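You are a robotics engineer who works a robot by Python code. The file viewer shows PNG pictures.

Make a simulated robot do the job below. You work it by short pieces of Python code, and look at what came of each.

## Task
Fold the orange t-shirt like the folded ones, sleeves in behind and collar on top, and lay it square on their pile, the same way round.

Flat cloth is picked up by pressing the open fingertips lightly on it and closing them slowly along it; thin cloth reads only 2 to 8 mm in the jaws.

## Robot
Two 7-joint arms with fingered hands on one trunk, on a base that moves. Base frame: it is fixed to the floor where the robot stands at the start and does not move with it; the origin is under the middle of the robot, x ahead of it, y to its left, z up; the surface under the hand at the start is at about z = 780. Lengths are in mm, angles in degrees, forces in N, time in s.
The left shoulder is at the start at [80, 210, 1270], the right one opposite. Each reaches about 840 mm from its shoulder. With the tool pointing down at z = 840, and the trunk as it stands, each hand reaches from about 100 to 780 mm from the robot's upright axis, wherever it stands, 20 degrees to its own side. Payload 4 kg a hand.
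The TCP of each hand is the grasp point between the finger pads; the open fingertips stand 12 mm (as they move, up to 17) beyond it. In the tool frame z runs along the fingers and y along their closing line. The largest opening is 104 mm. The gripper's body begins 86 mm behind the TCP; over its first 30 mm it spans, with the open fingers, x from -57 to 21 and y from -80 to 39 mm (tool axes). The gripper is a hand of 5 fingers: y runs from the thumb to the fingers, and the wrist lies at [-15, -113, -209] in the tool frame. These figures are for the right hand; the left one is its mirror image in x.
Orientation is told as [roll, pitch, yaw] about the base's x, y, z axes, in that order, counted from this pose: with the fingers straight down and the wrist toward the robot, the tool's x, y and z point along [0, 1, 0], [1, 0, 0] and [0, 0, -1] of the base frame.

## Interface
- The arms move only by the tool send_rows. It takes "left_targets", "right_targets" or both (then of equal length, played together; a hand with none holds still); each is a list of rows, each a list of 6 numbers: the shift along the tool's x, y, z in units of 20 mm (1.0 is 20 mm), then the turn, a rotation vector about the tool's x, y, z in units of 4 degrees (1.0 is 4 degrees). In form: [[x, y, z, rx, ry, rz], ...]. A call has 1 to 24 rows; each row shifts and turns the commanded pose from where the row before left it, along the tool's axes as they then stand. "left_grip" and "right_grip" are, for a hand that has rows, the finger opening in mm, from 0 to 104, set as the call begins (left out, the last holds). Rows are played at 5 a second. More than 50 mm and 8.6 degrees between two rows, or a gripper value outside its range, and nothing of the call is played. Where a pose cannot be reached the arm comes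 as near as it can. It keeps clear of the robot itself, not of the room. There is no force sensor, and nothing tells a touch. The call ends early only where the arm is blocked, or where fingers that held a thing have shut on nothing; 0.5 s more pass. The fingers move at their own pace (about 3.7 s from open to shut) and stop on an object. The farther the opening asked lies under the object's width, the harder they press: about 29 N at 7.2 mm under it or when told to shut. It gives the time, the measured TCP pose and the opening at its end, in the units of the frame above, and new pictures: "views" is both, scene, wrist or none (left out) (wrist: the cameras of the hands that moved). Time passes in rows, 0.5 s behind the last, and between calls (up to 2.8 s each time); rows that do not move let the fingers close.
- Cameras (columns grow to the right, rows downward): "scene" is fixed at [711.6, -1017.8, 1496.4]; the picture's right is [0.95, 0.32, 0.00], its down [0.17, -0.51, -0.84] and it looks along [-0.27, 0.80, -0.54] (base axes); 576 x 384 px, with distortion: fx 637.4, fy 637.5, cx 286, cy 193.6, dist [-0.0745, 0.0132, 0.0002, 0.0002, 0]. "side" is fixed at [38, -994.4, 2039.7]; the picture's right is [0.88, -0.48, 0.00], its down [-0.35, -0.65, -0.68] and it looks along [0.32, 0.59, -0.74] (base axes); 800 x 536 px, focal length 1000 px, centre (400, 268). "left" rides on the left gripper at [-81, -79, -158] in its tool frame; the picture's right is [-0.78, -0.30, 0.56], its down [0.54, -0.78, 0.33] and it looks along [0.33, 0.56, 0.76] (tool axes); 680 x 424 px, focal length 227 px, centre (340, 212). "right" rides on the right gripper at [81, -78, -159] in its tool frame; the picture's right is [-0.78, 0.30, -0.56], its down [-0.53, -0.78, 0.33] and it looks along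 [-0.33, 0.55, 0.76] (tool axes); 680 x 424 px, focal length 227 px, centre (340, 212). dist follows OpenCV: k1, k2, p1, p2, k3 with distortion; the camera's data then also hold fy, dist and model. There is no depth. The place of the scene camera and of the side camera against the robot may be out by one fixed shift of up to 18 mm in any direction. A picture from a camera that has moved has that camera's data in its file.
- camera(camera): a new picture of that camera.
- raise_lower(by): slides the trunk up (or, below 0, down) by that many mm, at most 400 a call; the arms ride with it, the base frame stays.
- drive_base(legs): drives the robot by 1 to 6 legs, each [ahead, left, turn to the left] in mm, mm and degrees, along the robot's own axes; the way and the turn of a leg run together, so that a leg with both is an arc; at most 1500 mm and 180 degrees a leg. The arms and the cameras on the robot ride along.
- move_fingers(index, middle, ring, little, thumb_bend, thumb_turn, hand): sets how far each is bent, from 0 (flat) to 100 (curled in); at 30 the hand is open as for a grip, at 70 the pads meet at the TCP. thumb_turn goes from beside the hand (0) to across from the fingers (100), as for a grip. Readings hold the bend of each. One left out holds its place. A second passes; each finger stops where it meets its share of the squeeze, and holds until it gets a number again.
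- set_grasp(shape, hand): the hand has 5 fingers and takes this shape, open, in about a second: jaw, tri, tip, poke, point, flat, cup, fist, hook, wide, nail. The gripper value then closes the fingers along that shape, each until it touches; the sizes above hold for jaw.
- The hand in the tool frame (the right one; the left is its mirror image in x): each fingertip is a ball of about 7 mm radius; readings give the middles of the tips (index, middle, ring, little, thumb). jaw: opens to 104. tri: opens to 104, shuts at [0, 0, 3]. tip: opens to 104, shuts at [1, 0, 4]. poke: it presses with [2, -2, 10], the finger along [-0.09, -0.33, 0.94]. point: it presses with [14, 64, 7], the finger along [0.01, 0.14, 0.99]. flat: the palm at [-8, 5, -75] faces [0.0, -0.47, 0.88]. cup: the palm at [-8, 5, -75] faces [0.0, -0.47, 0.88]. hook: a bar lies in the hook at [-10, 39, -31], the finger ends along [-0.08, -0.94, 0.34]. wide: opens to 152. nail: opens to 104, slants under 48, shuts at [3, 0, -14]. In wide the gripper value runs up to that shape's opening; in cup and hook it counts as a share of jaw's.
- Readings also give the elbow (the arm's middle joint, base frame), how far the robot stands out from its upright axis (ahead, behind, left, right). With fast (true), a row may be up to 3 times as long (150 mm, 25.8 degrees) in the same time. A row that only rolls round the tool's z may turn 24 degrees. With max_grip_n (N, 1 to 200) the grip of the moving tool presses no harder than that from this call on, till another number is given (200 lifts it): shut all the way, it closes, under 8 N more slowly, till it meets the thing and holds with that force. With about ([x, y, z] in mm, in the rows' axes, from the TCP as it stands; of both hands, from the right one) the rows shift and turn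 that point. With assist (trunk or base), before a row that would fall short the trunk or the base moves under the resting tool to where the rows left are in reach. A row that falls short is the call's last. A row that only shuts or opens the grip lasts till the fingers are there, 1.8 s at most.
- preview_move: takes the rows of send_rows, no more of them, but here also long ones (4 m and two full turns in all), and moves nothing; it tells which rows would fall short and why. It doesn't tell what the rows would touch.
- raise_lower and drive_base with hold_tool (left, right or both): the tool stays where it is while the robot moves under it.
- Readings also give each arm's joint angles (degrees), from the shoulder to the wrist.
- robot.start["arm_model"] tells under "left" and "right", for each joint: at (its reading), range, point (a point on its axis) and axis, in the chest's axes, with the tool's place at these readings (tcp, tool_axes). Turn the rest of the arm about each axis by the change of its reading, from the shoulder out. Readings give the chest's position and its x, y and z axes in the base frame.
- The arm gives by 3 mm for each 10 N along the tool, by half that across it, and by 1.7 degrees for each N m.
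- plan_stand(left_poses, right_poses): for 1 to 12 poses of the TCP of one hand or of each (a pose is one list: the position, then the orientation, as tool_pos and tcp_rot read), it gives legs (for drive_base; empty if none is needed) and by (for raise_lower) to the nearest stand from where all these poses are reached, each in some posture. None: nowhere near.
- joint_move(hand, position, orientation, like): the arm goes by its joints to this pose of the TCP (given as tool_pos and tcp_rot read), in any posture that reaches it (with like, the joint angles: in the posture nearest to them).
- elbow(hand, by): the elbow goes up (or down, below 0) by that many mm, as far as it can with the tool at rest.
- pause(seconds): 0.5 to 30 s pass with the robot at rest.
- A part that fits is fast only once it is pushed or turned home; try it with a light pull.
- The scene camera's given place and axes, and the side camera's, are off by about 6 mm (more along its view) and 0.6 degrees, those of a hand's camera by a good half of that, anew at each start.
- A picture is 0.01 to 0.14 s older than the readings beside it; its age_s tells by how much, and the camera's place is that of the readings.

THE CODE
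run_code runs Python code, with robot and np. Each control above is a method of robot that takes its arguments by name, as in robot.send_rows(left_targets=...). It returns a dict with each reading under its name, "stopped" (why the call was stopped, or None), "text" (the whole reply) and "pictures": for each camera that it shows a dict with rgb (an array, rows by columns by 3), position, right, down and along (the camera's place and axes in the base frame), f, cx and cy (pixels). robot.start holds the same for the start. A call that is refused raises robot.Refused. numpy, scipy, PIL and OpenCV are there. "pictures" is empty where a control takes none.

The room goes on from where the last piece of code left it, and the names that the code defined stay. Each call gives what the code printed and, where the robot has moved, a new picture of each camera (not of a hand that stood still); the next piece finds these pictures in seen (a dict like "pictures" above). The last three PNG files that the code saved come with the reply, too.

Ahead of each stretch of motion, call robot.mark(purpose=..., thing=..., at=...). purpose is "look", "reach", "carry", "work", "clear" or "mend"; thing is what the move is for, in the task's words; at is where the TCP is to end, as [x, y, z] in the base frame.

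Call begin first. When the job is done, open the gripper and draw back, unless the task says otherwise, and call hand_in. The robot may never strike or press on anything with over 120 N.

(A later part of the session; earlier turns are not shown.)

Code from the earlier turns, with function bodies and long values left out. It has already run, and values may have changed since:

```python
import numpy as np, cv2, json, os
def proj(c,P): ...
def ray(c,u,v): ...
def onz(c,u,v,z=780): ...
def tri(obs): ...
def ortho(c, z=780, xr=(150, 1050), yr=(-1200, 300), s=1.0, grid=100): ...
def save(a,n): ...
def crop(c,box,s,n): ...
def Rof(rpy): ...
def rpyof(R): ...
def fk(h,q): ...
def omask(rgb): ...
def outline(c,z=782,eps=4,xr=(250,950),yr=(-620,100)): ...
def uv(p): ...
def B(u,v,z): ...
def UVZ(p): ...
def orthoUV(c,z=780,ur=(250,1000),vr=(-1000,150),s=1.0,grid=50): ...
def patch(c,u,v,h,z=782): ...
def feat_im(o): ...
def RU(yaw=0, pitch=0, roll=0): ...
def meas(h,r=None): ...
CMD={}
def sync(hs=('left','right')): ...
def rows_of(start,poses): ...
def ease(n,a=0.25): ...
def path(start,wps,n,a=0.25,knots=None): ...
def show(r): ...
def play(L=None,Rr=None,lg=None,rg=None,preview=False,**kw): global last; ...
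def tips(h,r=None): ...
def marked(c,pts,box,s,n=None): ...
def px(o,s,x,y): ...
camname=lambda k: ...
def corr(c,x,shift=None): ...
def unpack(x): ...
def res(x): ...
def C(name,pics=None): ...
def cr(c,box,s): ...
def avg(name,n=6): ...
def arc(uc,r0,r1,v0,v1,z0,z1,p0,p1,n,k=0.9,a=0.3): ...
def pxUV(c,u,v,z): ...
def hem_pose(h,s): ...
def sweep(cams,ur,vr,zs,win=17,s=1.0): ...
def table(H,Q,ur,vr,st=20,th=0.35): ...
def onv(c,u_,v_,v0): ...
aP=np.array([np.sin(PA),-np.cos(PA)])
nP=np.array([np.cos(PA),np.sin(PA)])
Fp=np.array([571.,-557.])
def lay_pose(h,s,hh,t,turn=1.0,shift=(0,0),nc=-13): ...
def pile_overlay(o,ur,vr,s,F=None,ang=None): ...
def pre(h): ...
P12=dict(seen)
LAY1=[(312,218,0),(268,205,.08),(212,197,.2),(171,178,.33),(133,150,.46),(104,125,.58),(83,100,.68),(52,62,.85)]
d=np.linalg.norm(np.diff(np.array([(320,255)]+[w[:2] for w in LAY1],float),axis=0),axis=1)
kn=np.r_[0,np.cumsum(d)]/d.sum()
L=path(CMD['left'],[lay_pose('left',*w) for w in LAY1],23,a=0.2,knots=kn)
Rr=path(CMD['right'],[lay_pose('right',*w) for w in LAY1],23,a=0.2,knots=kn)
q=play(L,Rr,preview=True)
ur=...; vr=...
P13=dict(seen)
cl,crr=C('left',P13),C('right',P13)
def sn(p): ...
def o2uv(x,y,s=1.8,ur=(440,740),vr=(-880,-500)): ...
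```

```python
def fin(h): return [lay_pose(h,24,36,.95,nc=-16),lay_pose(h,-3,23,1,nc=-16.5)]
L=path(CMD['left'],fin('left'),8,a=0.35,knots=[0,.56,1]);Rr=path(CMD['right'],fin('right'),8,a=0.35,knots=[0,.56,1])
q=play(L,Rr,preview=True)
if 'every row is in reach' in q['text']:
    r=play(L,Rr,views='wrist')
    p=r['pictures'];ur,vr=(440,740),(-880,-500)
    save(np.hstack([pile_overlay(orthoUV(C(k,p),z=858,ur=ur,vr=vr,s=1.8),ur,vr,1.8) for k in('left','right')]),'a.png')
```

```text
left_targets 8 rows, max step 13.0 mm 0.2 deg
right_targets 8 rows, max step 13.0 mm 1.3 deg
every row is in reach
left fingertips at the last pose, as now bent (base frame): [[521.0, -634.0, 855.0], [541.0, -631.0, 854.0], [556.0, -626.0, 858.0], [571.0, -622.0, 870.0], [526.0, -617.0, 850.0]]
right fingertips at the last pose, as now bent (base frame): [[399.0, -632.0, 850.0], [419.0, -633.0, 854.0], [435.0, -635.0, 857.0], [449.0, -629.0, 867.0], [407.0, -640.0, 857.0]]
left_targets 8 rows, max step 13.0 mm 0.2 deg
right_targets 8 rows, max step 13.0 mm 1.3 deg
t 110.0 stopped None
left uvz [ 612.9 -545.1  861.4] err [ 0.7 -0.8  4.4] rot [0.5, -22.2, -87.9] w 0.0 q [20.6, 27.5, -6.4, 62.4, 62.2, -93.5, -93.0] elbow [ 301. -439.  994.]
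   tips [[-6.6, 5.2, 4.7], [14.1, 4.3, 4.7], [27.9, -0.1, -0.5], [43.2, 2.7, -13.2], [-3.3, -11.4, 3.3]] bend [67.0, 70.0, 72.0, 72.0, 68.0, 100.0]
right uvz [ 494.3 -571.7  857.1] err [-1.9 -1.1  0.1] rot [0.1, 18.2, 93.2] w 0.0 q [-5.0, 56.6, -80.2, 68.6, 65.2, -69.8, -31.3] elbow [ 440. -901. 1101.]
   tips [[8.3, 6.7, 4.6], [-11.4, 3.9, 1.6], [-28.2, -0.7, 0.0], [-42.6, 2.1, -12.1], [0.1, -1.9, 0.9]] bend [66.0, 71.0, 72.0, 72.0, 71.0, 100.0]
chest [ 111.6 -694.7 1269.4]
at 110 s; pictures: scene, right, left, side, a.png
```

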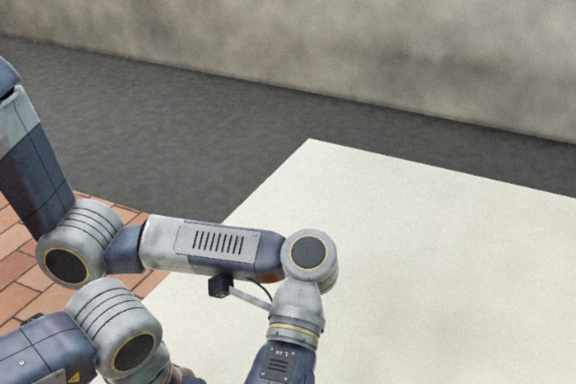

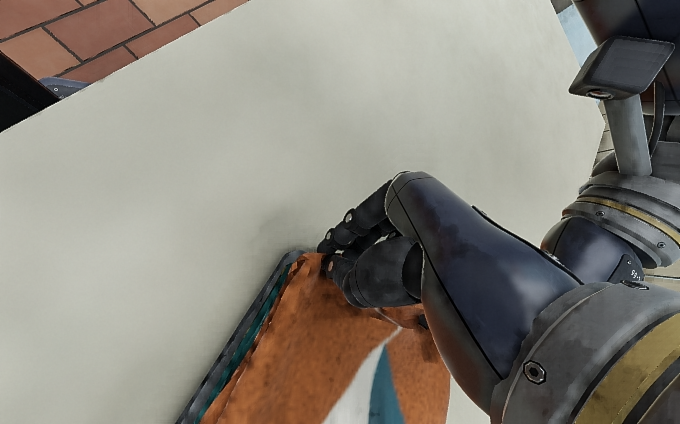

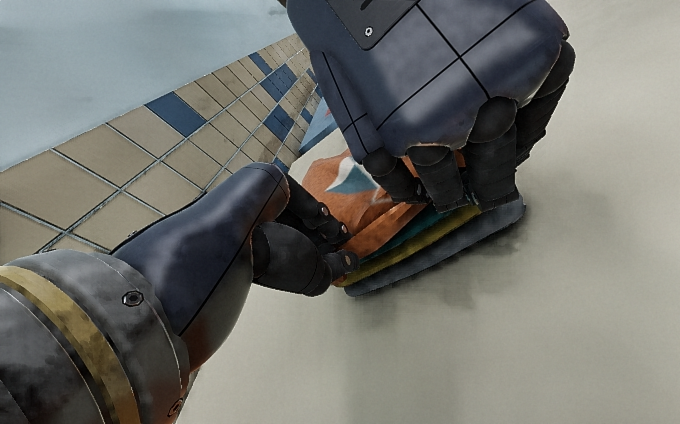

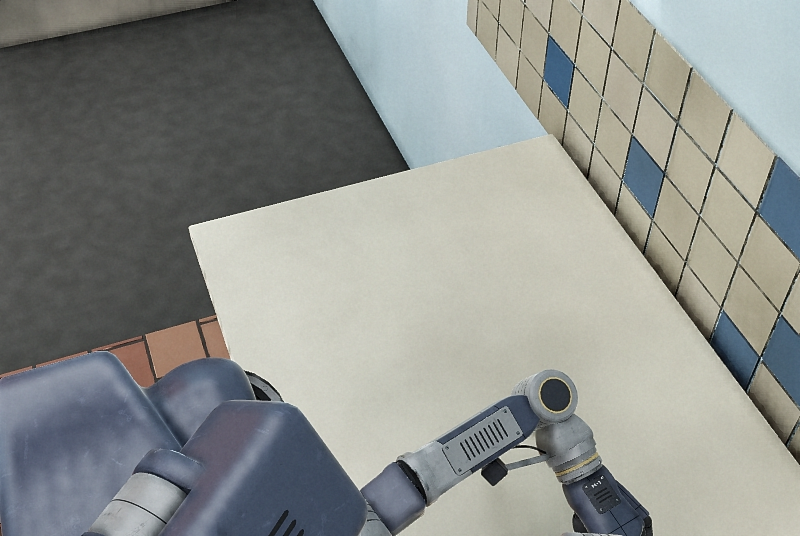

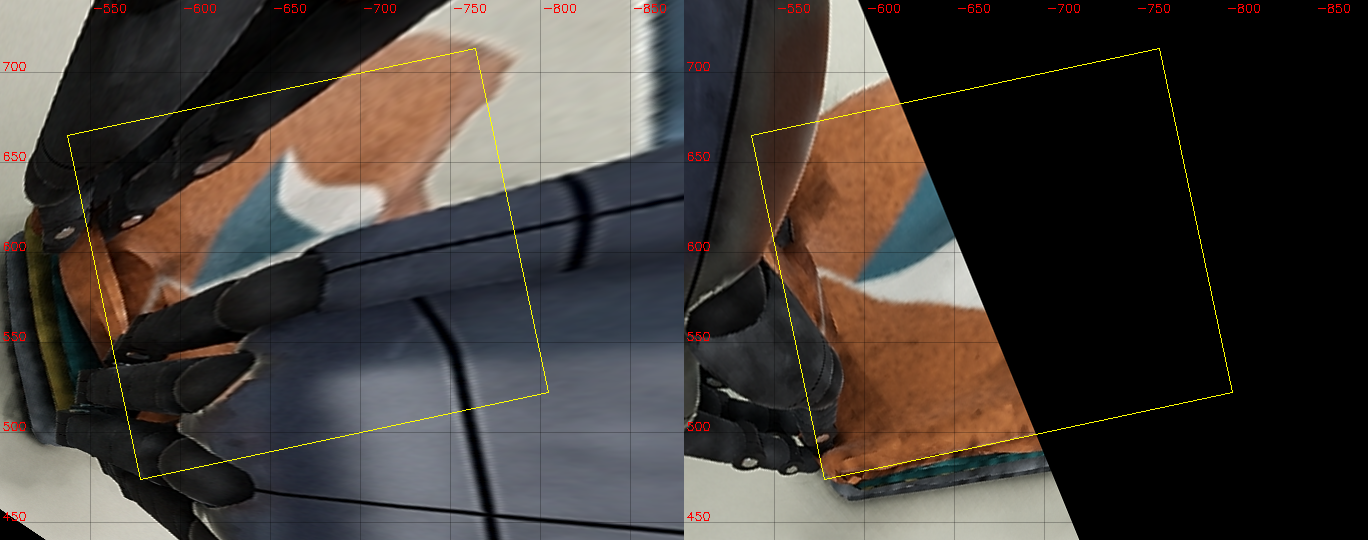

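```python
robot.mark(purpose='clear',thing='folded orange t-shirt',at=lay_pose('left',-45,100,1,nc=-16.5)[0].round().tolist())
def rel(h):
    dz=4 if h=='left' else 0
    a=[lay_pose(h,s,hh+dz,1,nc=-16.5) for s,hh in[(-3,24),(-4,26),(-6,28),(-9,30),(-12,32),(-15,36)]]
    return a+path(a[-1],[lay_pose(h,-27,60,1,nc=-16.5),lay_pose(h,-45,100,1,nc=-16.5)],6,a=0.3)
L,Rr=rel('left'),rel('right')
q=play(L,Rr,preview=True)
if 'every row is in reach' in q['text']:
    r=play(L,Rr,28,28,views='wrist')
    p=r['pictures'];ur,vr=(440,740),(-880,-500)
    save(np.hstack([pile_overlay(orthoUV(C(k,p),z=855,ur=ur,vr=vr,s=1.8),ur,vr,1.8) for k in('left','right')]),'a.png')
```

```text
left_targets 12 rows, max step 16.0 mm 0.0 deg
right_targets 12 rows, max step 16.8 mm 0.0 deg
every row is in reach
left fingertips at the last pose, as now bent (base frame): [[518.0, -592.0, 932.0], [539.0, -589.0, 931.0], [553.0, -584.0, 935.0], [568.0, -581.0, 947.0], [521.0, -576.0, 928.0]]
right fingertips at the last pose, as now bent (base frame): [[396.0, -590.0, 927.0], [416.0, -591.0, 930.0], [432.0, -593.0, 933.0], [446.0, -587.0, 944.0], [404.0, -597.0, 933.0]]
left_targets 12 rows, max step 16.0 mm 0.0 deg
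right_targets 12 rows, max step 16.8 mm 0.0 deg
t 113.7 stopped None
left uvz [ 603.9 -503.1  934.4] err [0.4 0.1 0.4] rot [0.2, -21.8, -87.6] w 29.6 q [25.1, 31.0, -4.5, 72.0, 63.1, -105.1, -84.3] elbow [ 313. -424. 1002.]
   tips [[-5.6, 20.8, 3.8], [10.8, 20.3, 2.3], [26.4, 21.9, -0.6], [41.2, 23.4, -12.3], [0.2, -22.1, 2.7]] bend [59.0, 59.0, 59.0, 59.0, 58.0, 100.0]
right uvz [ 485.9 -529.3  933.3] err [-1.6  0.3 -0.7] rot [0.1, 18.2, 93.2] w 29.9 q [-12.3, 65.2, -75.2, 69.1, 69.3, -76.7, -24.7] elbow [ 459. -864. 1139.]
   tips [[5.6, 22.0, 2.4], [-10.5, 21.2, 4.3], [-28.2, 20.8, -0.1], [-42.9, 24.1, -12.4], [-0.1, -22.5, 2.8]] bend [59.0, 59.0, 59.0, 59.0, 59.0, 100.0]
chest [ 112.8 -693.3 1269.4]
at 114 s; pictures: scene, right, left, side, a.png
```

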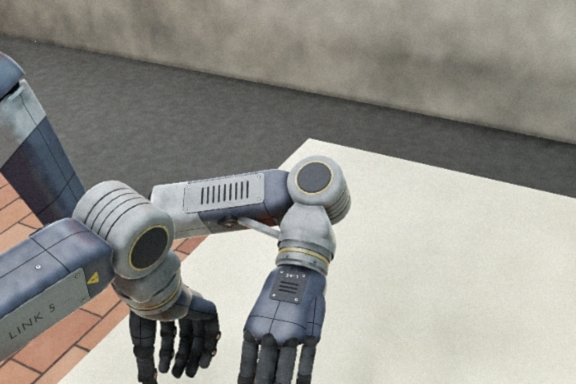

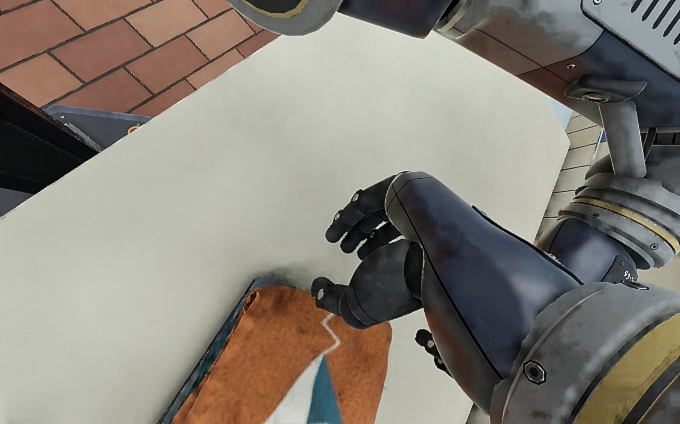

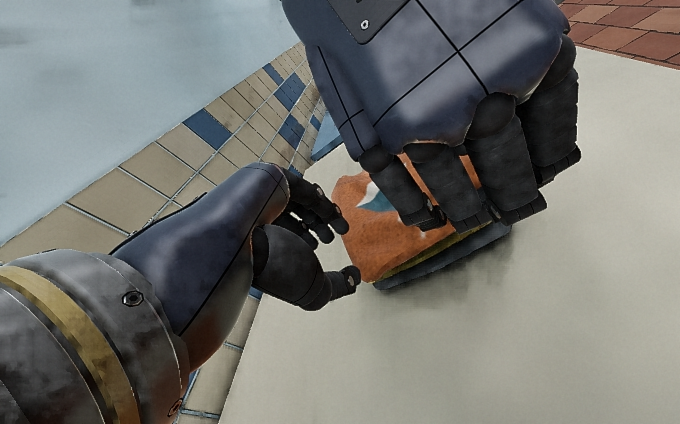

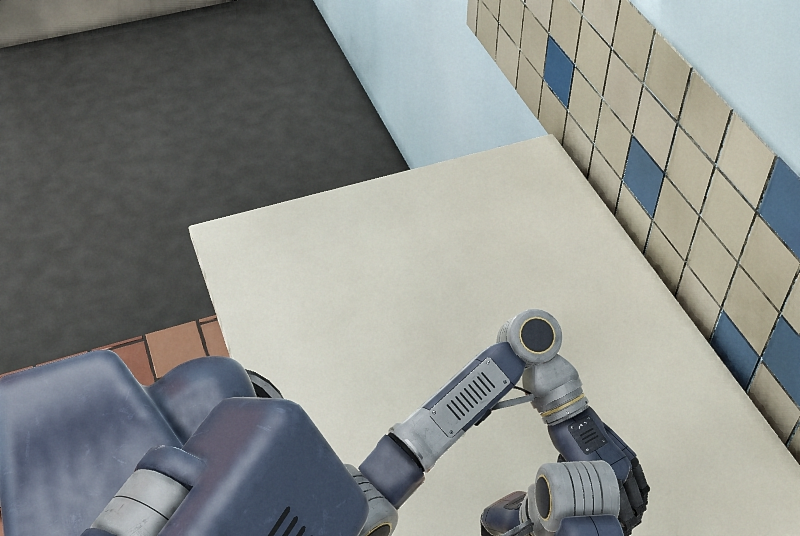

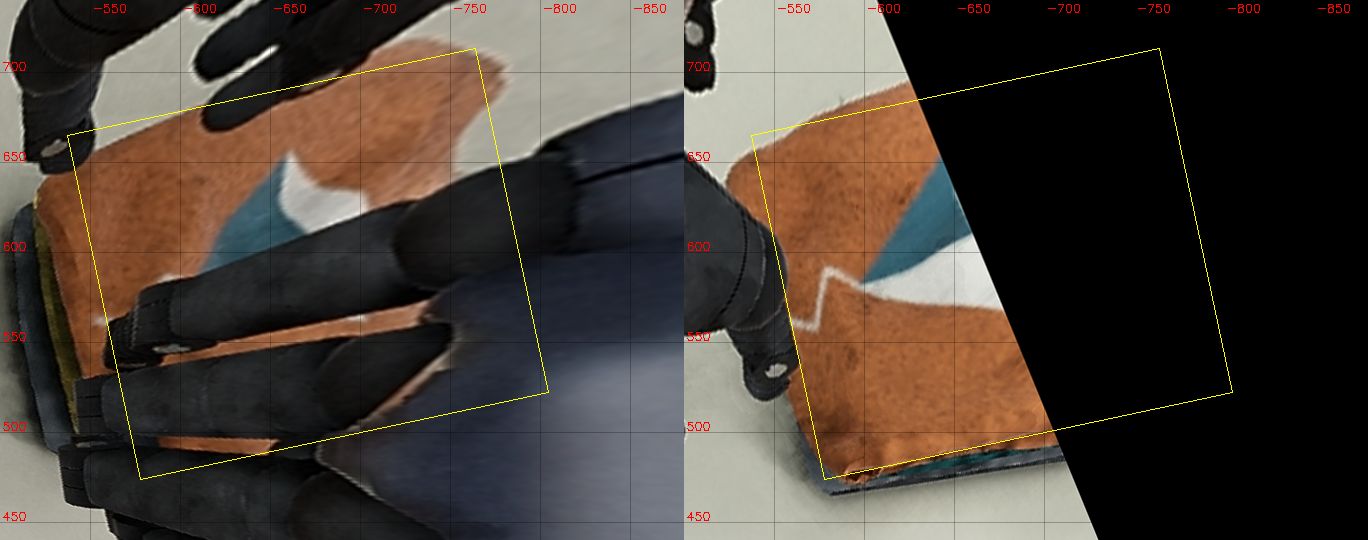

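```python
robot.mark(purpose='clear',thing='folded orange t-shirt',at=B(450,-860,1020).round().tolist())
L=path(CMD['left'],[(B(590,-480,975),RU(yaw=-72,pitch=16)),(B(560,-455,1015),RU(yaw=-62,pitch=8))],17,a=0.25)
Rr=path(CMD['right'],[(B(450,-680,990),RU(yaw=60,pitch=-6)),(B(450,-860,1020),RU(yaw=15,pitch=0))],17,a=0.25)
q=play(L,Rr,preview=True)
if 'every row is in reach' in q['text']:
    r=play(L,Rr,90,90,views='wrist')
    p=r['pictures'];ur,vr=(440,760),(-860,-490)
    save(np.hstack([pile_overlay(orthoUV(C(k,p),z=853,ur=ur,vr=vr,s=1.9),ur,vr,1.9) for k in('left','right')]),'a.png')
```

```text
left_targets 17 rows, max step 8.6 mm 1.8 deg
right_targets 17 rows, max step 27.6 mm 7.0 deg
every row is in reach
left fingertips at the last pose, as now bent (base frame): [[490.0, -553.0, 1015.0], [506.0, -547.0, 1016.0], [521.0, -543.0, 1019.0], [535.0, -537.0, 1031.0], [481.0, -511.0, 1009.0]]
right fingertips at the last pose, as now bent (base frame): [[342.0, -907.0, 1018.0], [343.0, -924.0, 1017.0], [345.0, -941.0, 1022.0], [350.0, -956.0, 1034.0], [299.0, -919.0, 1018.0]]
left_targets 17 rows, max step 8.6 mm 1.8 deg
right_targets 17 rows, max step 27.6 mm 7.0 deg
t 118.1 stopped None
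left uvz [ 559.4 -455.  1015.8] err [-0.6 -0.   0.8] rot [0.3, -7.9, -70.6] w 88.3 q [37.6, 31.5, -14.2, 98.9, 58.2, -111.6, -56.0] elbow [ 296. -394. 1003.]
   tips [[-6.0, 51.7, 3.6], [11.2, 52.3, 4.0], [27.6, 52.7, -0.2], [42.6, 51.9, -16.5], [0.4, -53.6, 2.7]] bend [36.0, 36.0, 35.0, 36.0, 36.0, 98.0]
right uvz [ 449.9 -860.1 1021.6] err [-0.1 -0.1  1.6] rot [-0.2, 0.0, 7.2] w 90.5 q [77.5, 44.6, -91.1, 142.2, 34.6, -93.3, 32.2] elbow [  217. -1114.  1056.]
   tips [[5.9, 52.2, 4.1], [-10.7, 52.9, 4.0], [-27.8, 52.2, 0.0], [-42.7, 50.9, -16.3], [-0.3, -53.7, 3.7]] bend [36.0, 36.0, 36.0, 37.0, 35.0, 98.0]
chest [ 111.6 -694.7 1269.4]
at 118 s; pictures: scene, right, left, side, a.png
```

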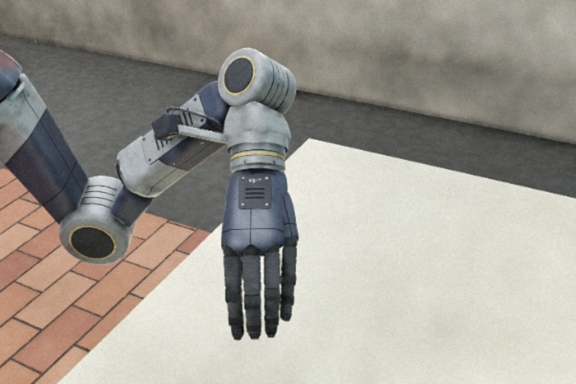

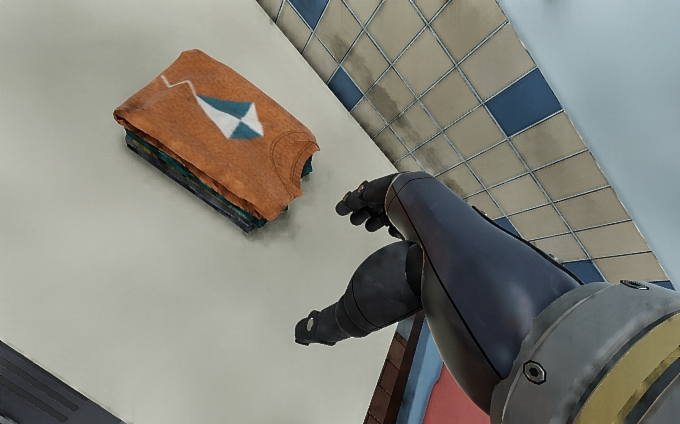

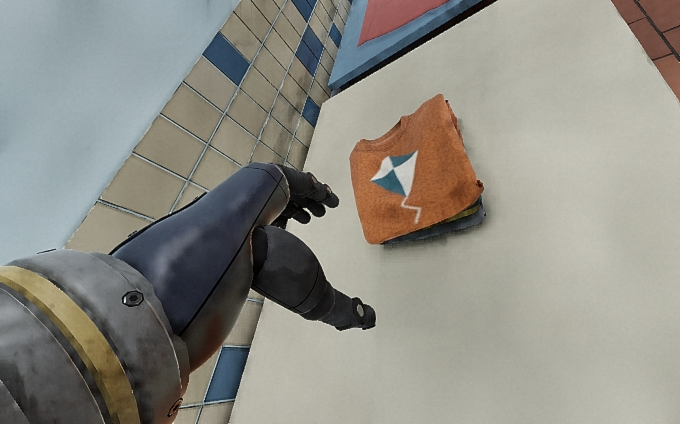

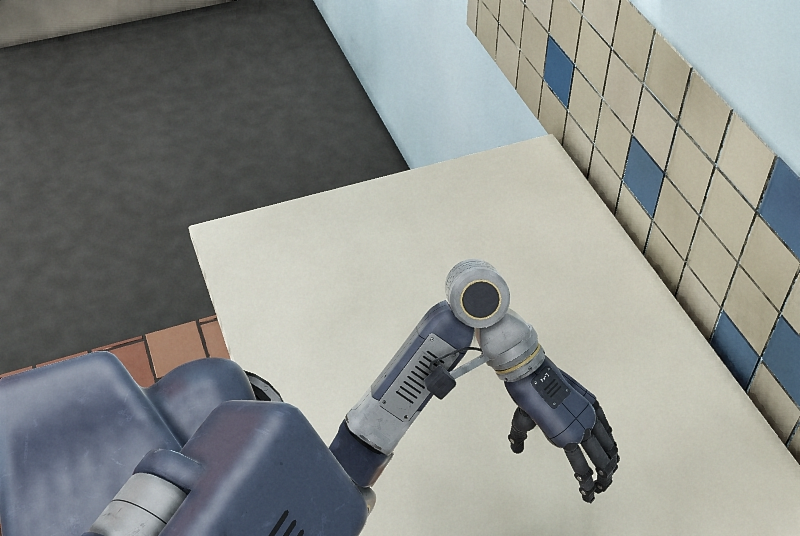

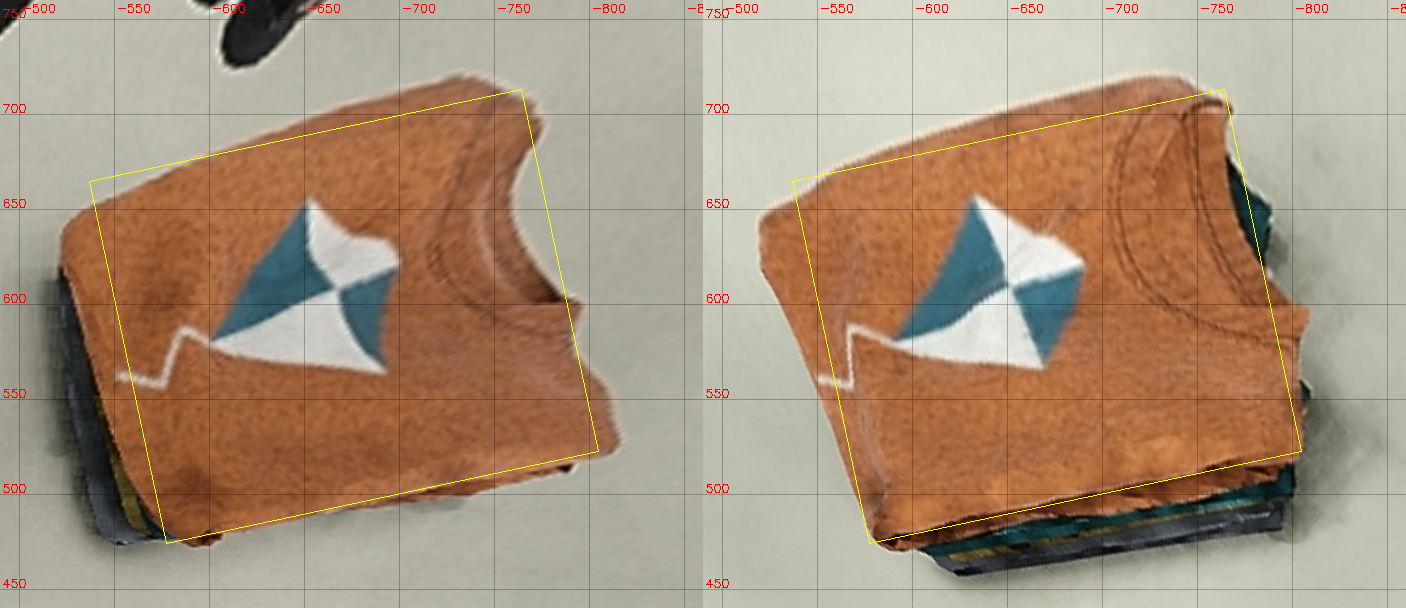

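```python
P14={'left':avg('left',4),'right':avg('right',4)}
cl,crr=C('left',P14),C('right',P14)
f=lambda x,y:o2uv(x,y,1.9,(440,760),(-860,-490))
for n,a,b in [('kite c',(336,287),(1009-703,285)),('kite far',(309,199),(975-703,196)),('kite near',(386,373),(1045-703,368)),('kite top',(399,264),(1084-703,266)),('kite tip',(213,340),(894-703,341)),('tail1',(183,328),(849-703,326)),('tail2',(163,386),(852-703,386)),('tail end',(117,376),(819-703,378)),('neck near',(580,303),(1307-703,310)),('neck far',(541,122),(1228-703,108)),('collar low',(429,240),(1117-703,180)),('fold far',(62,240),(760-703,222)),('fold near',(190,545),(885-703,546)),('sh near',(620,445),(1300-703,455))]:
    p,e=tri([(cl,*pxUV(cl,*f(*a),853)),(crr,*pxUV(crr,*f(*b),853))]);print(n,sn(p),e)
H,Q=sweep([cl,crr],(460,730),(-820,-520),np.arange(830,890,1.5),win=22);table(H,Q,(460,730),(-820,-520),th=0.3)
save(cr(P14['right'],(100,35,335,245),5),'a.png');save(cr(P14['left'],(335,80,505,260),5.5),'b.png')
```

```text
kite c [103.6   9.6 864.6] [0.7, 0.7]
kite far [ 97.   54.6 867.3] [0.7, 0.7]
kite near [114.2 -39.2 869.7] [0.7, 0.7]
kite top [142.1  15.8 859.7] [1.1, 1.1]
kite tip [ 39.2  -3.2 861.6] [1.1, 1.1]
tail1 [ 21.5   4.1 867.5] [1.0, 1.0]
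tail2 [ 11.5 -19.7 858.6] [0.6, 0.6]
tail end [ -7.6  -8.2 853.3] [0.5, 0.5]
neck near [252.8 -18.7 842.6] [0.6, 0.6]
neck far [230.7  74.5 860.9] [2.0, 2.0]
collar low [165.4  33.5 865.9] [11.0, 11.0]
fold far [-19.5  71.1 855.3] [3.6, 3.6]
fold near [   9.7 -103.   856.1] [0.7, 0.7]
sh near [ 231.8 -100.7  859.8] [3.3, 3.3]
    v: -530 -550 -570 -590 -610 -630 -650 -670 -690 -710 -730 -750 -770 -790 -810
u 720:    .    .    .    .    .    .    .    .    .    .    .    .    .    .    .
u 700:    .    .    .    .    .    .  855  857  858  861  867  852    .    .    .
u 680:    .    .    .    .  861  861  861  867  869  869  869  869    .    .    .
u 660:    .  854  863  864  869  869  869  867  867  870  869    .  830    .    .
u 640:  855  858  864  869  869  869  867  867  858    .    .  852    .    .    .
u 620:    .    .    .    .    .    .    .  873  863  858    .    .  854  839    .
u 600:    .    .    .    .    .    .    .    .    .  857  857  854  849  845    .
u 580:    .    .  875  864  830  830  830    .    .    .  857  854  849    .    .
u 560:    .  860  861  863  863  849  848  863    .    .    .    .    .    .    .
u 540:    .    .  831    .  882  884  875  867    .    .    .    .    .    .    .
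u 520:    .    .  830  867  867    .    .    .    .    .  857  857  863    .    .
u 500:    .    .    .  870    .    .    .    .  857  857  857  857    .    .    .
u 480:    .    .    .    .    .    .    .    .    .    .    .    .    .    .    .
at 118 s; pictures: a.png, b.png
```

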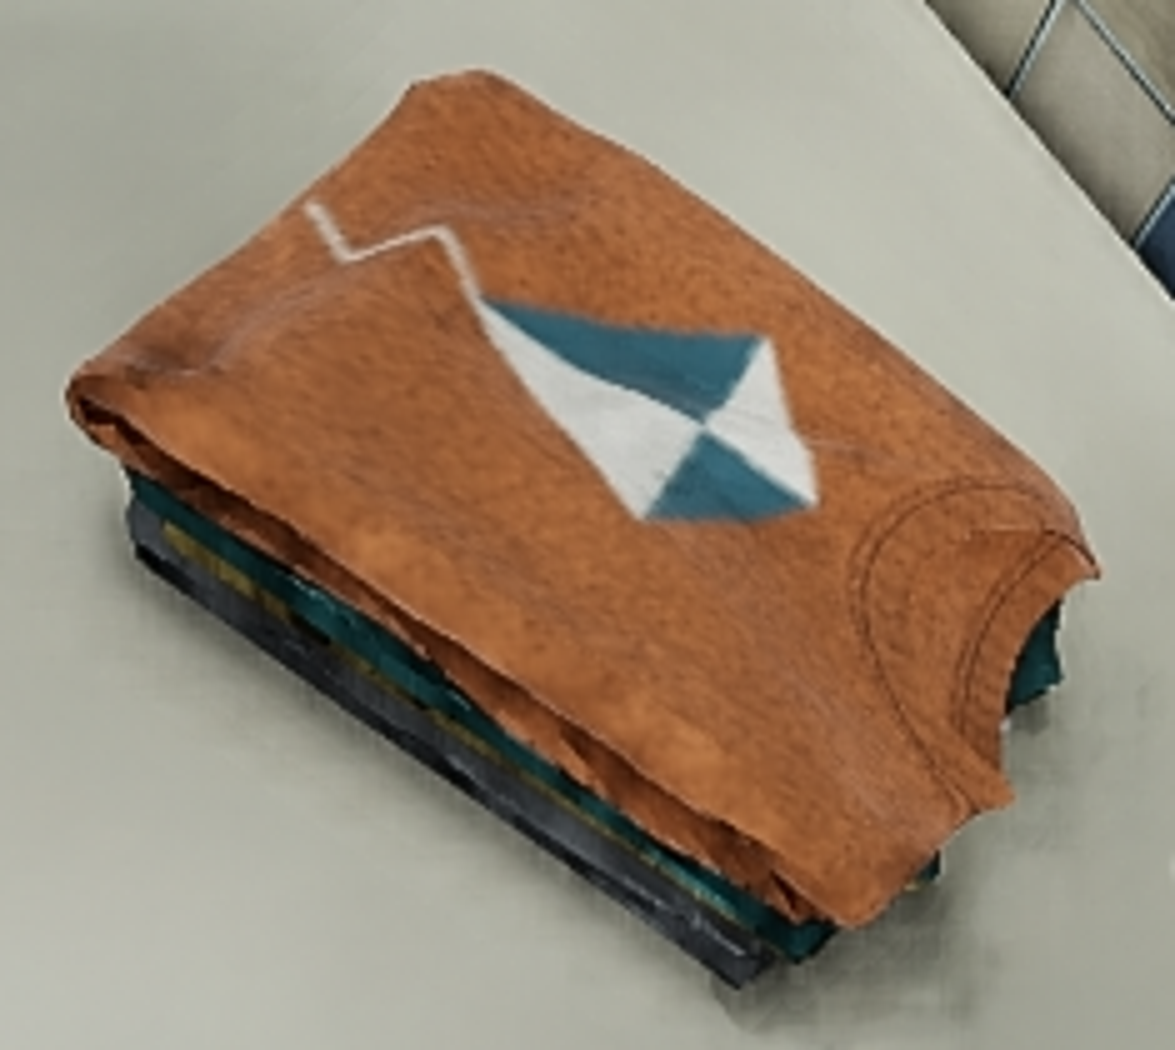

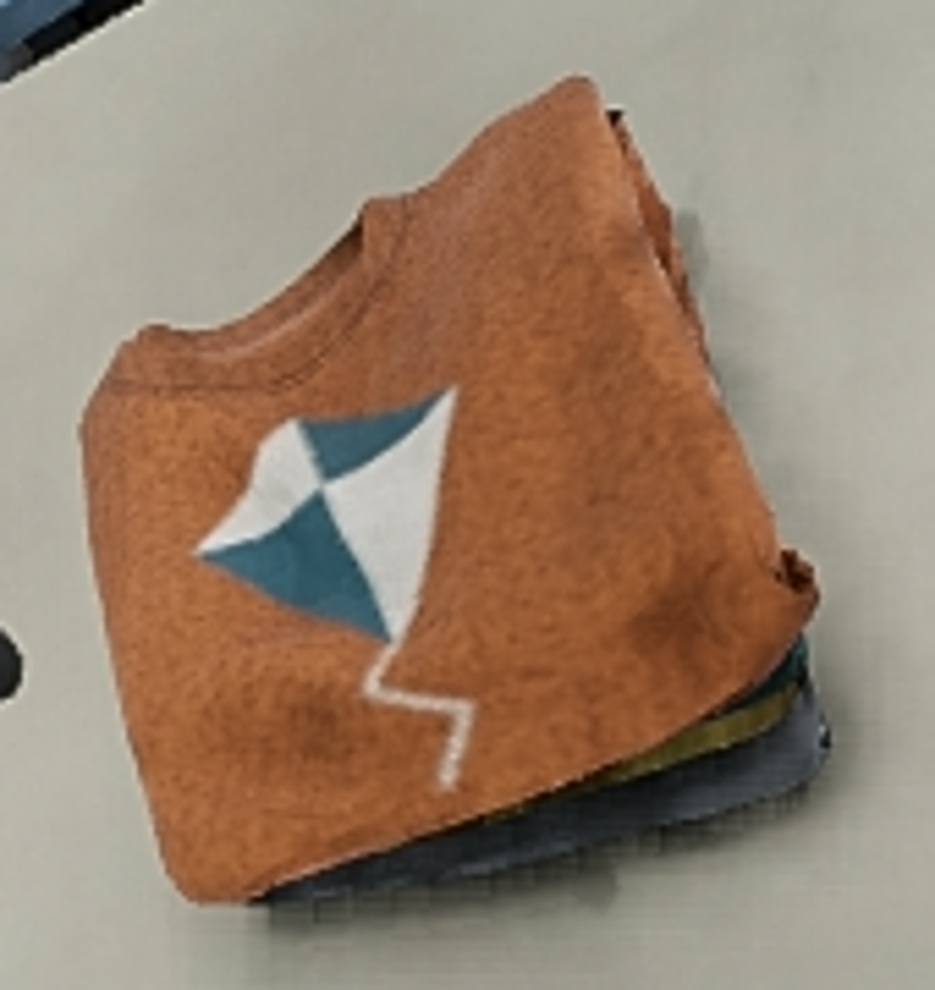

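```python
def SN(s,n,z): p=Fp+aP*s+nP*n;return B(p[0],p[1],z)
robot.mark(purpose='reach',thing='folded orange t-shirt, to square it on the pile',at=SN(100,2,859).round().tolist())
Rt=RU(yaw=-75,pitch=0.7)
L=path(CMD['left'],[(SN(55,2,945),RU(yaw=-72,pitch=3)),(SN(100,2,892),Rt),(SN(100,2,859),Rt)],14,a=0.4)
q=play(L,None,preview=True)
if 'every row is in reach' in q['text']:
    r=play(L,None,104,views='wrist')
    print([sn(t) for t in tips('left')])
    rc=avg('right',2);save(cr(rc,(90,0,345,245),4),'a.png')
```

```text
left_targets 14 rows, max step 32.2 mm 2.1 deg
every row is in reach
left fingertips at the last pose, as now bent (base frame): [[494.0, -786.0, 856.0], [511.0, -784.0, 856.0], [528.0, -783.0, 860.0], [542.0, -780.0, 877.0], [488.0, -681.0, 856.0]]
left_targets 14 rows, max step 32.2 mm 2.1 deg
t 121.2 stopped None
left uvz [ 594.3 -654.9  860.4] err [ 0.5 -0.5  1.4] rot [0.3, -0.8, -83.3] w 103.6 q [15.0, 26.6, -33.7, 78.5, 45.9, -79.1, -56.9] elbow [ 301. -442.  994.]
   tips [[-6.2, 59.5, 3.1], [11.5, 58.6, 5.0], [27.7, 60.2, 1.2], [43.4, 57.5, -19.6], [0.4, -59.8, 1.0]] bend [30.0, 30.0, 30.0, 31.0, 29.0, 97.0]
right uvz [ 449.8 -860.6 1021.6] err [-0.2 -0.6  1.6] rot [-0.1, 0.0, 7.2] w 90.5 q [77.6, 44.5, -91.2, 142.2, 34.5, -93.3, 32.1] elbow [  217. -1114.  1056.]
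   tips [[5.9, 52.2, 4.1], [-10.7, 52.9, 4.0], [-27.8, 52.2, 0.0], [-42.7, 50.9, -16.3], [-0.3, -53.7, 3.7]] bend [36.0, 36.0, 36.0, 37.0, 35.0, 98.0]
chest [ 111.7 -695.4 1269.7]
[array([ 1.604e+02, -7.000e-01,  8.581e+02]), array([158.6,  17. , 856.3]), array([159.2,  33.2, 860.2]), array([155.4,  48.6, 881. ]), array([ 4.090e+01, -3.000e-01,  8.586e+02])]
at 121 s; pictures: scene, left, side, a.png
```

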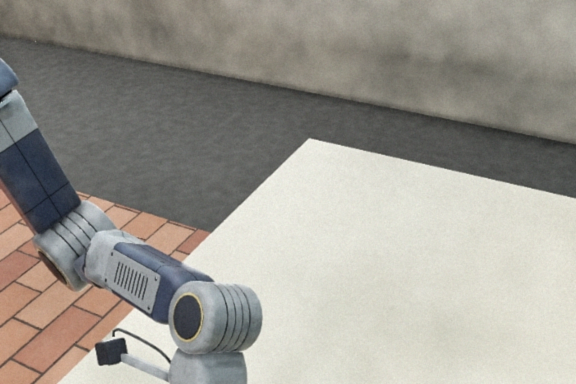

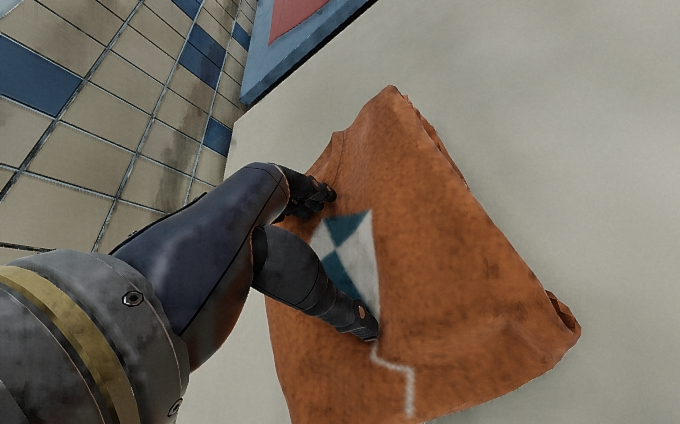

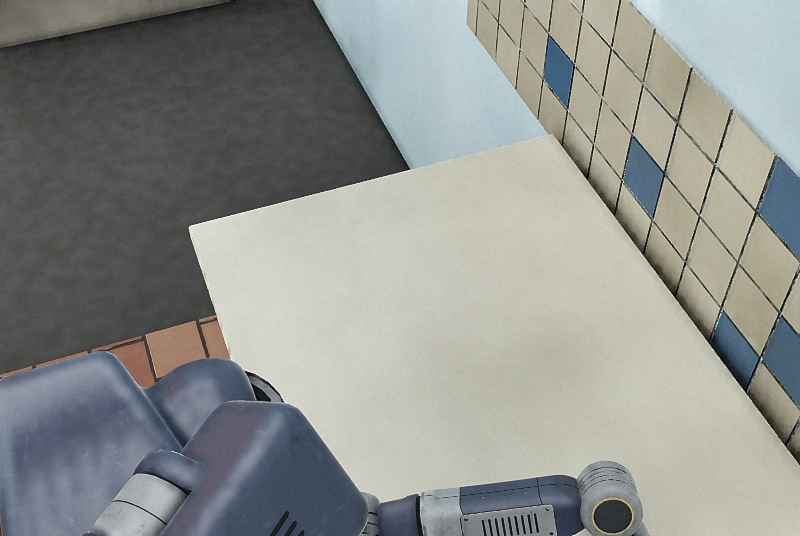

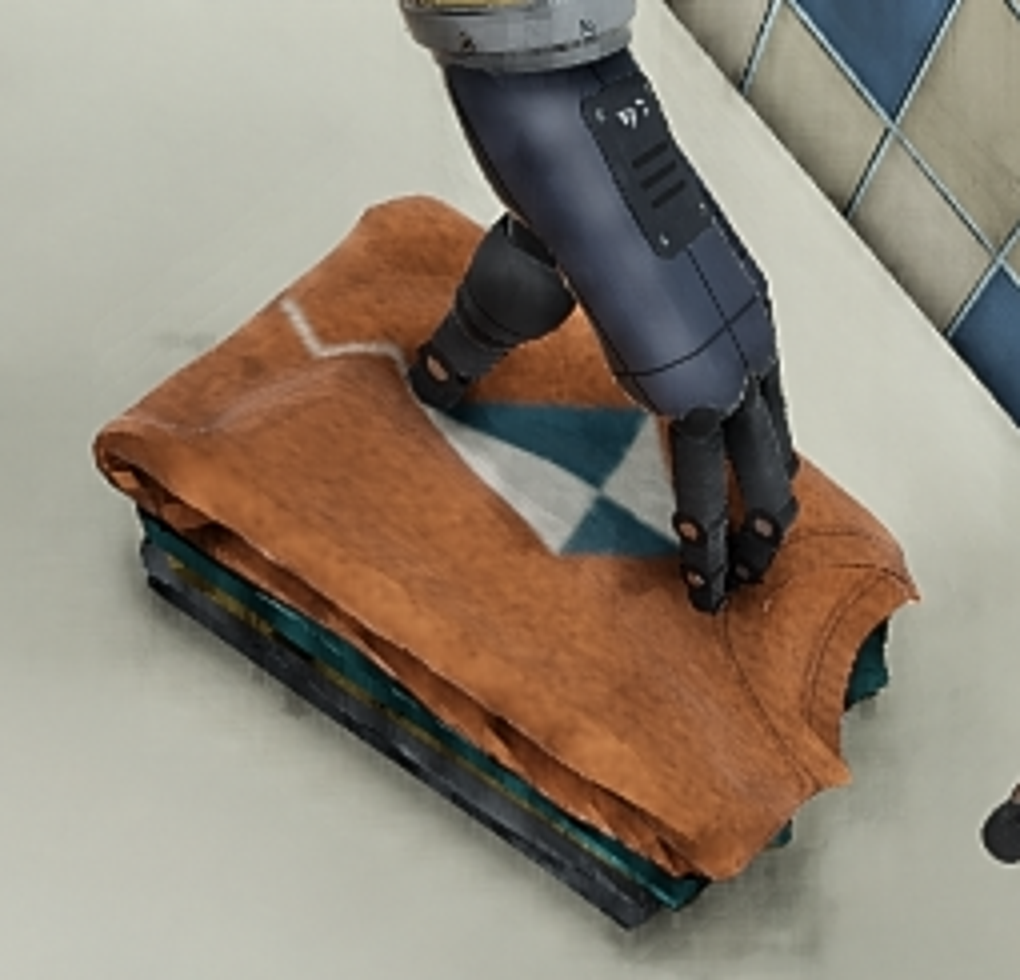

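```python
robot.mark(purpose='work',thing='folded orange t-shirt, to square it on the pile',at=SN(102,1,856).round().tolist())
L=path(CMD['left'],[(SN(100,2,855.5),RU(yaw=-75,pitch=0.7))],2,a=0.4)
L+=path(L[-1],[(SN(102.5,1,855.5),RU(yaw=-82.5,pitch=0.7))],8,a=0.3)
r=play(L,None,views='wrist')
print([sn(t).tolist() for t in tips('left')])
rc=avg('right',2);save(cr(rc,(90,0,345,245),4),'a.png')
ur,vr=(440,760),(-860,-490)
save(np.hstack([pile_overlay(orthoUV(c,z=858,ur=ur,vr=vr,s=1.9),ur,vr,1.9) for c in(C('left',r['pictures']),C('right',{'right':rc}))]),'b.png')
```

```text
left_targets 10 rows, max step 1.8 mm 1.3 deg
t 123.8 stopped None
left uvz [ 595.  -656.5  858.4] err [1.7 0.6 2.9] rot [0.6, -1.1, -90.3] w 92.3 q [14.4, 29.2, -33.9, 74.6, 49.8, -81.1, -63.8] elbow [ 313. -440. 1000.]
   tips [[-5.8, 55.3, 3.1], [11.1, 59.7, 4.5], [27.7, 60.2, 1.2], [43.4, 57.5, -19.6], [0.1, -57.1, 2.8]] bend [34.0, 30.0, 30.0, 31.0, 38.0, 97.0]
right uvz [ 449.7 -860.5 1021.7] err [-0.3 -0.5  1.7] rot [-0.1, 0.0, 7.2] w 90.5 q [77.6, 44.5, -91.2, 142.2, 34.5, -93.3, 32.1] elbow [  217. -1114.  1056.]
   tips [[5.9, 52.2, 4.1], [-10.7, 52.9, 4.0], [-27.8, 52.2, 0.0], [-42.7, 50.9, -16.3], [-0.3, -53.7, 3.7]] bend [36.0, 36.0, 36.0, 37.0, 35.0, 98.0]
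chest [ 111.4 -695.3 1269.7]
[[157.1, -6.8, 856.3], [162.7, 9.7, 855.2], [164.3, 26.2, 858.6], [162.3, 41.9, 879.6], [45.4, 6.9, 854.5]]
at 125 s; pictures: scene, left, side, a.png, b.png
```

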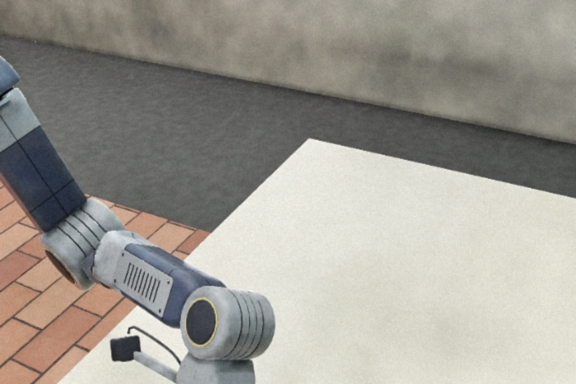

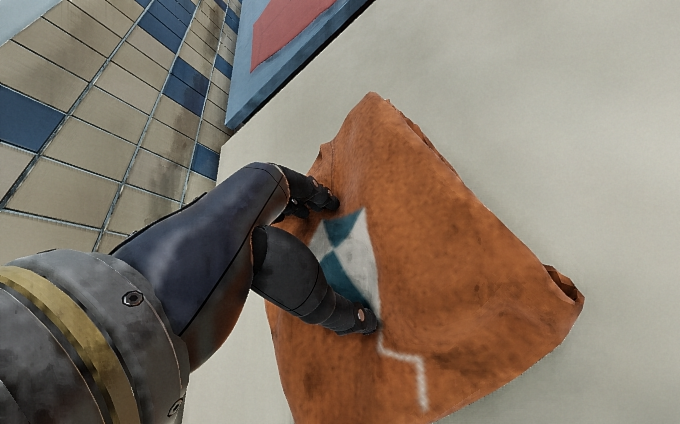

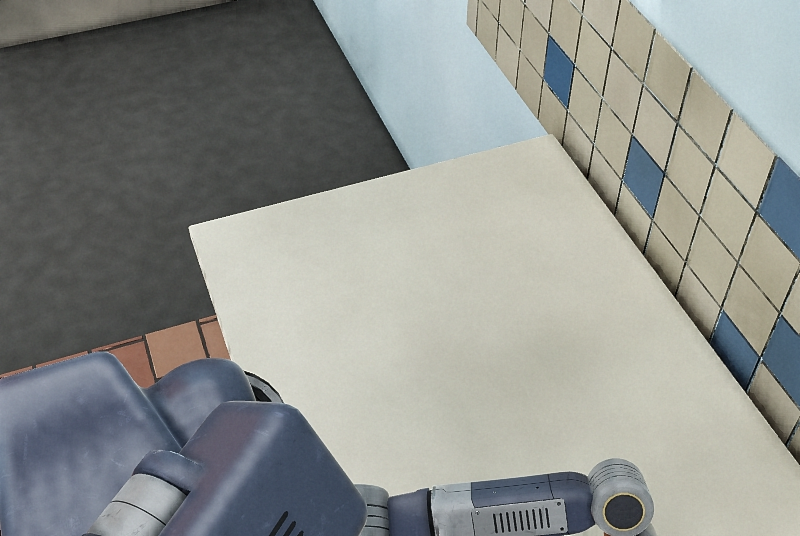

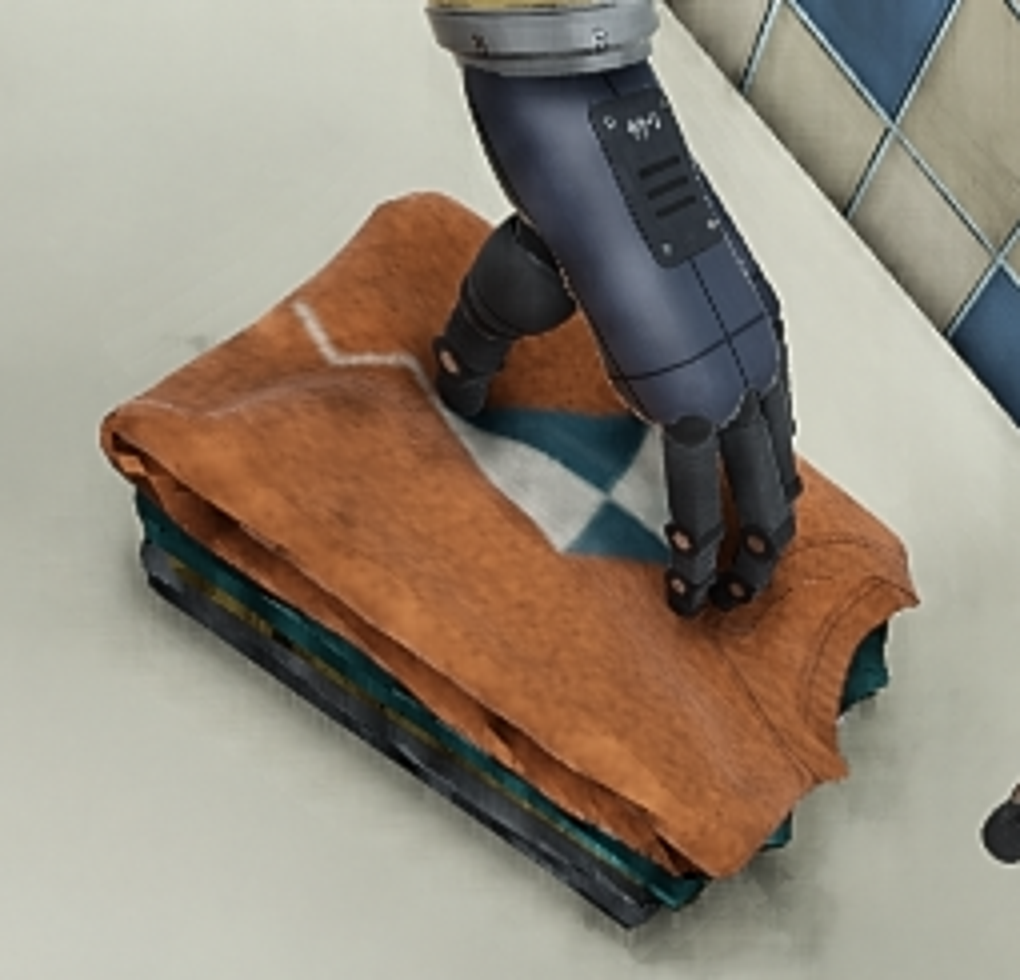

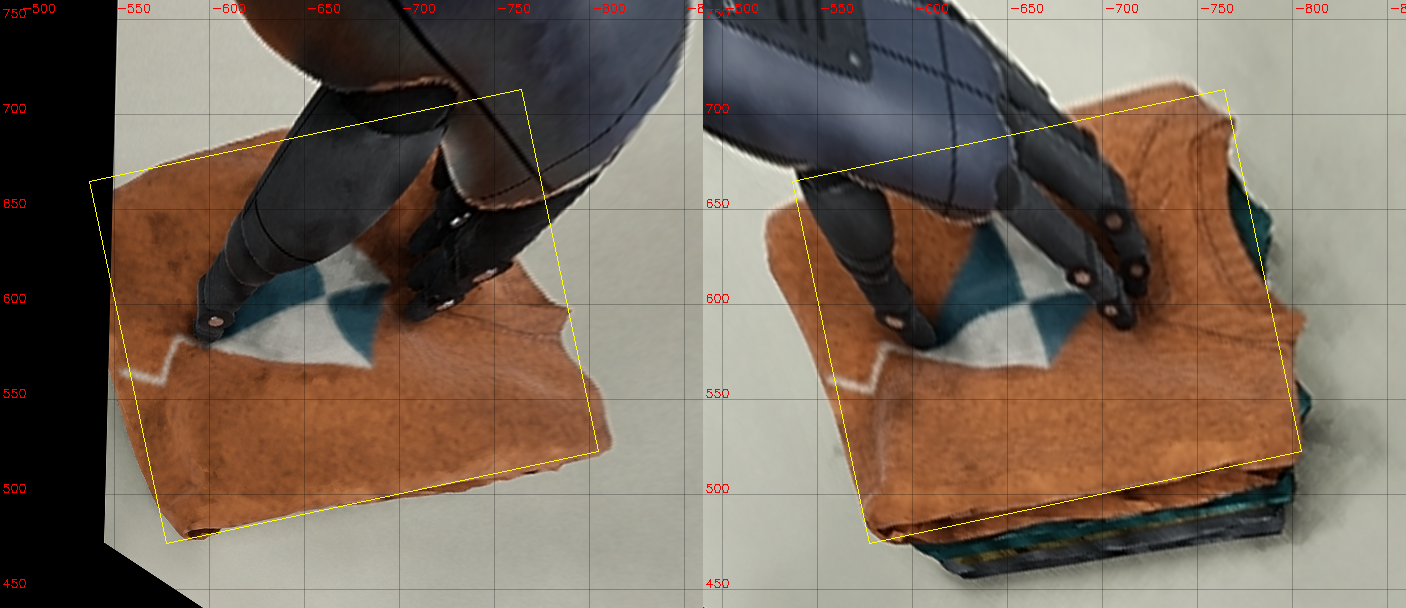

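```python
robot.mark(purpose='reach',thing='shoulders of the folded orange t-shirt',at=SN(196,-3,895).round().tolist())
L=path(CMD['left'],[(SN(101,2,895),RU(yaw=-82,pitch=1)),(SN(30,5,960),RU(yaw=-74,pitch=5)),(B(565,-480,1000),RU(yaw=-66,pitch=8))],15,a=0.3,knots=[0,.22,.6,1])
Rc=RU(yaw=23,pitch=3)
Rr=[CMD['right']]*4+path(CMD['right'],[(SN(225,-45,950),RU(yaw=21,pitch=2)),(SN(196,-3,897),Rc)],11,a=0.4)
q=play(L,Rr,preview=True)
if 'every row is in reach' in q['text']:
    r=play(L,Rr,None,104,views='wrist')
    print([sn(t).tolist() for t in tips('right')])
    p=r['pictures']
    save(np.hstack([pile_overlay(orthoUV(C(k,p),z=858,ur=ur,vr=vr,s=1.9),ur,vr,1.9) for k in('left','right')]),'b.png')
```

```text
left_targets 15 rows, max step 28.0 mm 2.2 deg
right_targets 15 rows, max step 34.7 mm 1.4 deg
every row is in reach
left fingertips at the last pose, as now bent (base frame): [[497.0, -605.0, 1003.0], [516.0, -610.0, 1006.0], [533.0, -606.0, 1009.0], [546.0, -597.0, 1028.0], [474.0, -503.0, 991.0]]
right fingertips at the last pose, as now bent (base frame): [[542.0, -810.0, 896.0], [547.0, -826.0, 896.0], [551.0, -842.0, 900.0], [553.0, -858.0, 916.0], [443.0, -843.0, 892.0]]
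left_targets 15 rows, max step 28.0 mm 2.2 deg
right_targets 15 rows, max step 34.7 mm 1.4 deg
t 129.8 stopped None
left uvz [ 564.9 -479.1 1000.5] err [-0.1  0.9  0.5] rot [0.4, -8.1, -74.4] w 98.3 q [37.3, 30.3, -18.9, 97.6, 58.8, -108.1, -57.6] elbow [ 291. -397. 1001.]
   tips [[-6.7, 57.1, 2.5], [10.9, 58.7, 4.8], [27.7, 60.2, 1.2], [43.4, 57.5, -19.6], [-0.8, -59.4, 2.5]] bend [31.0, 30.0, 30.0, 31.0, 33.0, 97.0]
right uvz [ 608.  -750.2  897.4] err [-0.9 -0.9  0.4] rot [-0.4, -2.6, 14.7] w 101.9 q [41.7, 41.1, -86.5, 98.3, 21.5, -64.0, 31.5] elbow [  324. -1049.  1043.]
   tips [[6.3, 57.5, 3.1], [-10.5, 58.1, 3.5], [-27.7, 59.0, -0.3], [-43.9, 56.5, -19.1], [-0.3, -60.4, 1.5]] bend [31.0, 30.0, 30.0, 30.0, 30.0, 97.0]
chest [ 112.3 -694.3 1269.4]
[[179.5, 51.3, 896.9], [195.9, 55.1, 896.6], [212.6, 59.1, 900.6], [229.0, 58.9, 919.3], [208.5, -63.1, 893.2]]
at 130 s; pictures: scene, right, left, side, b.png
```

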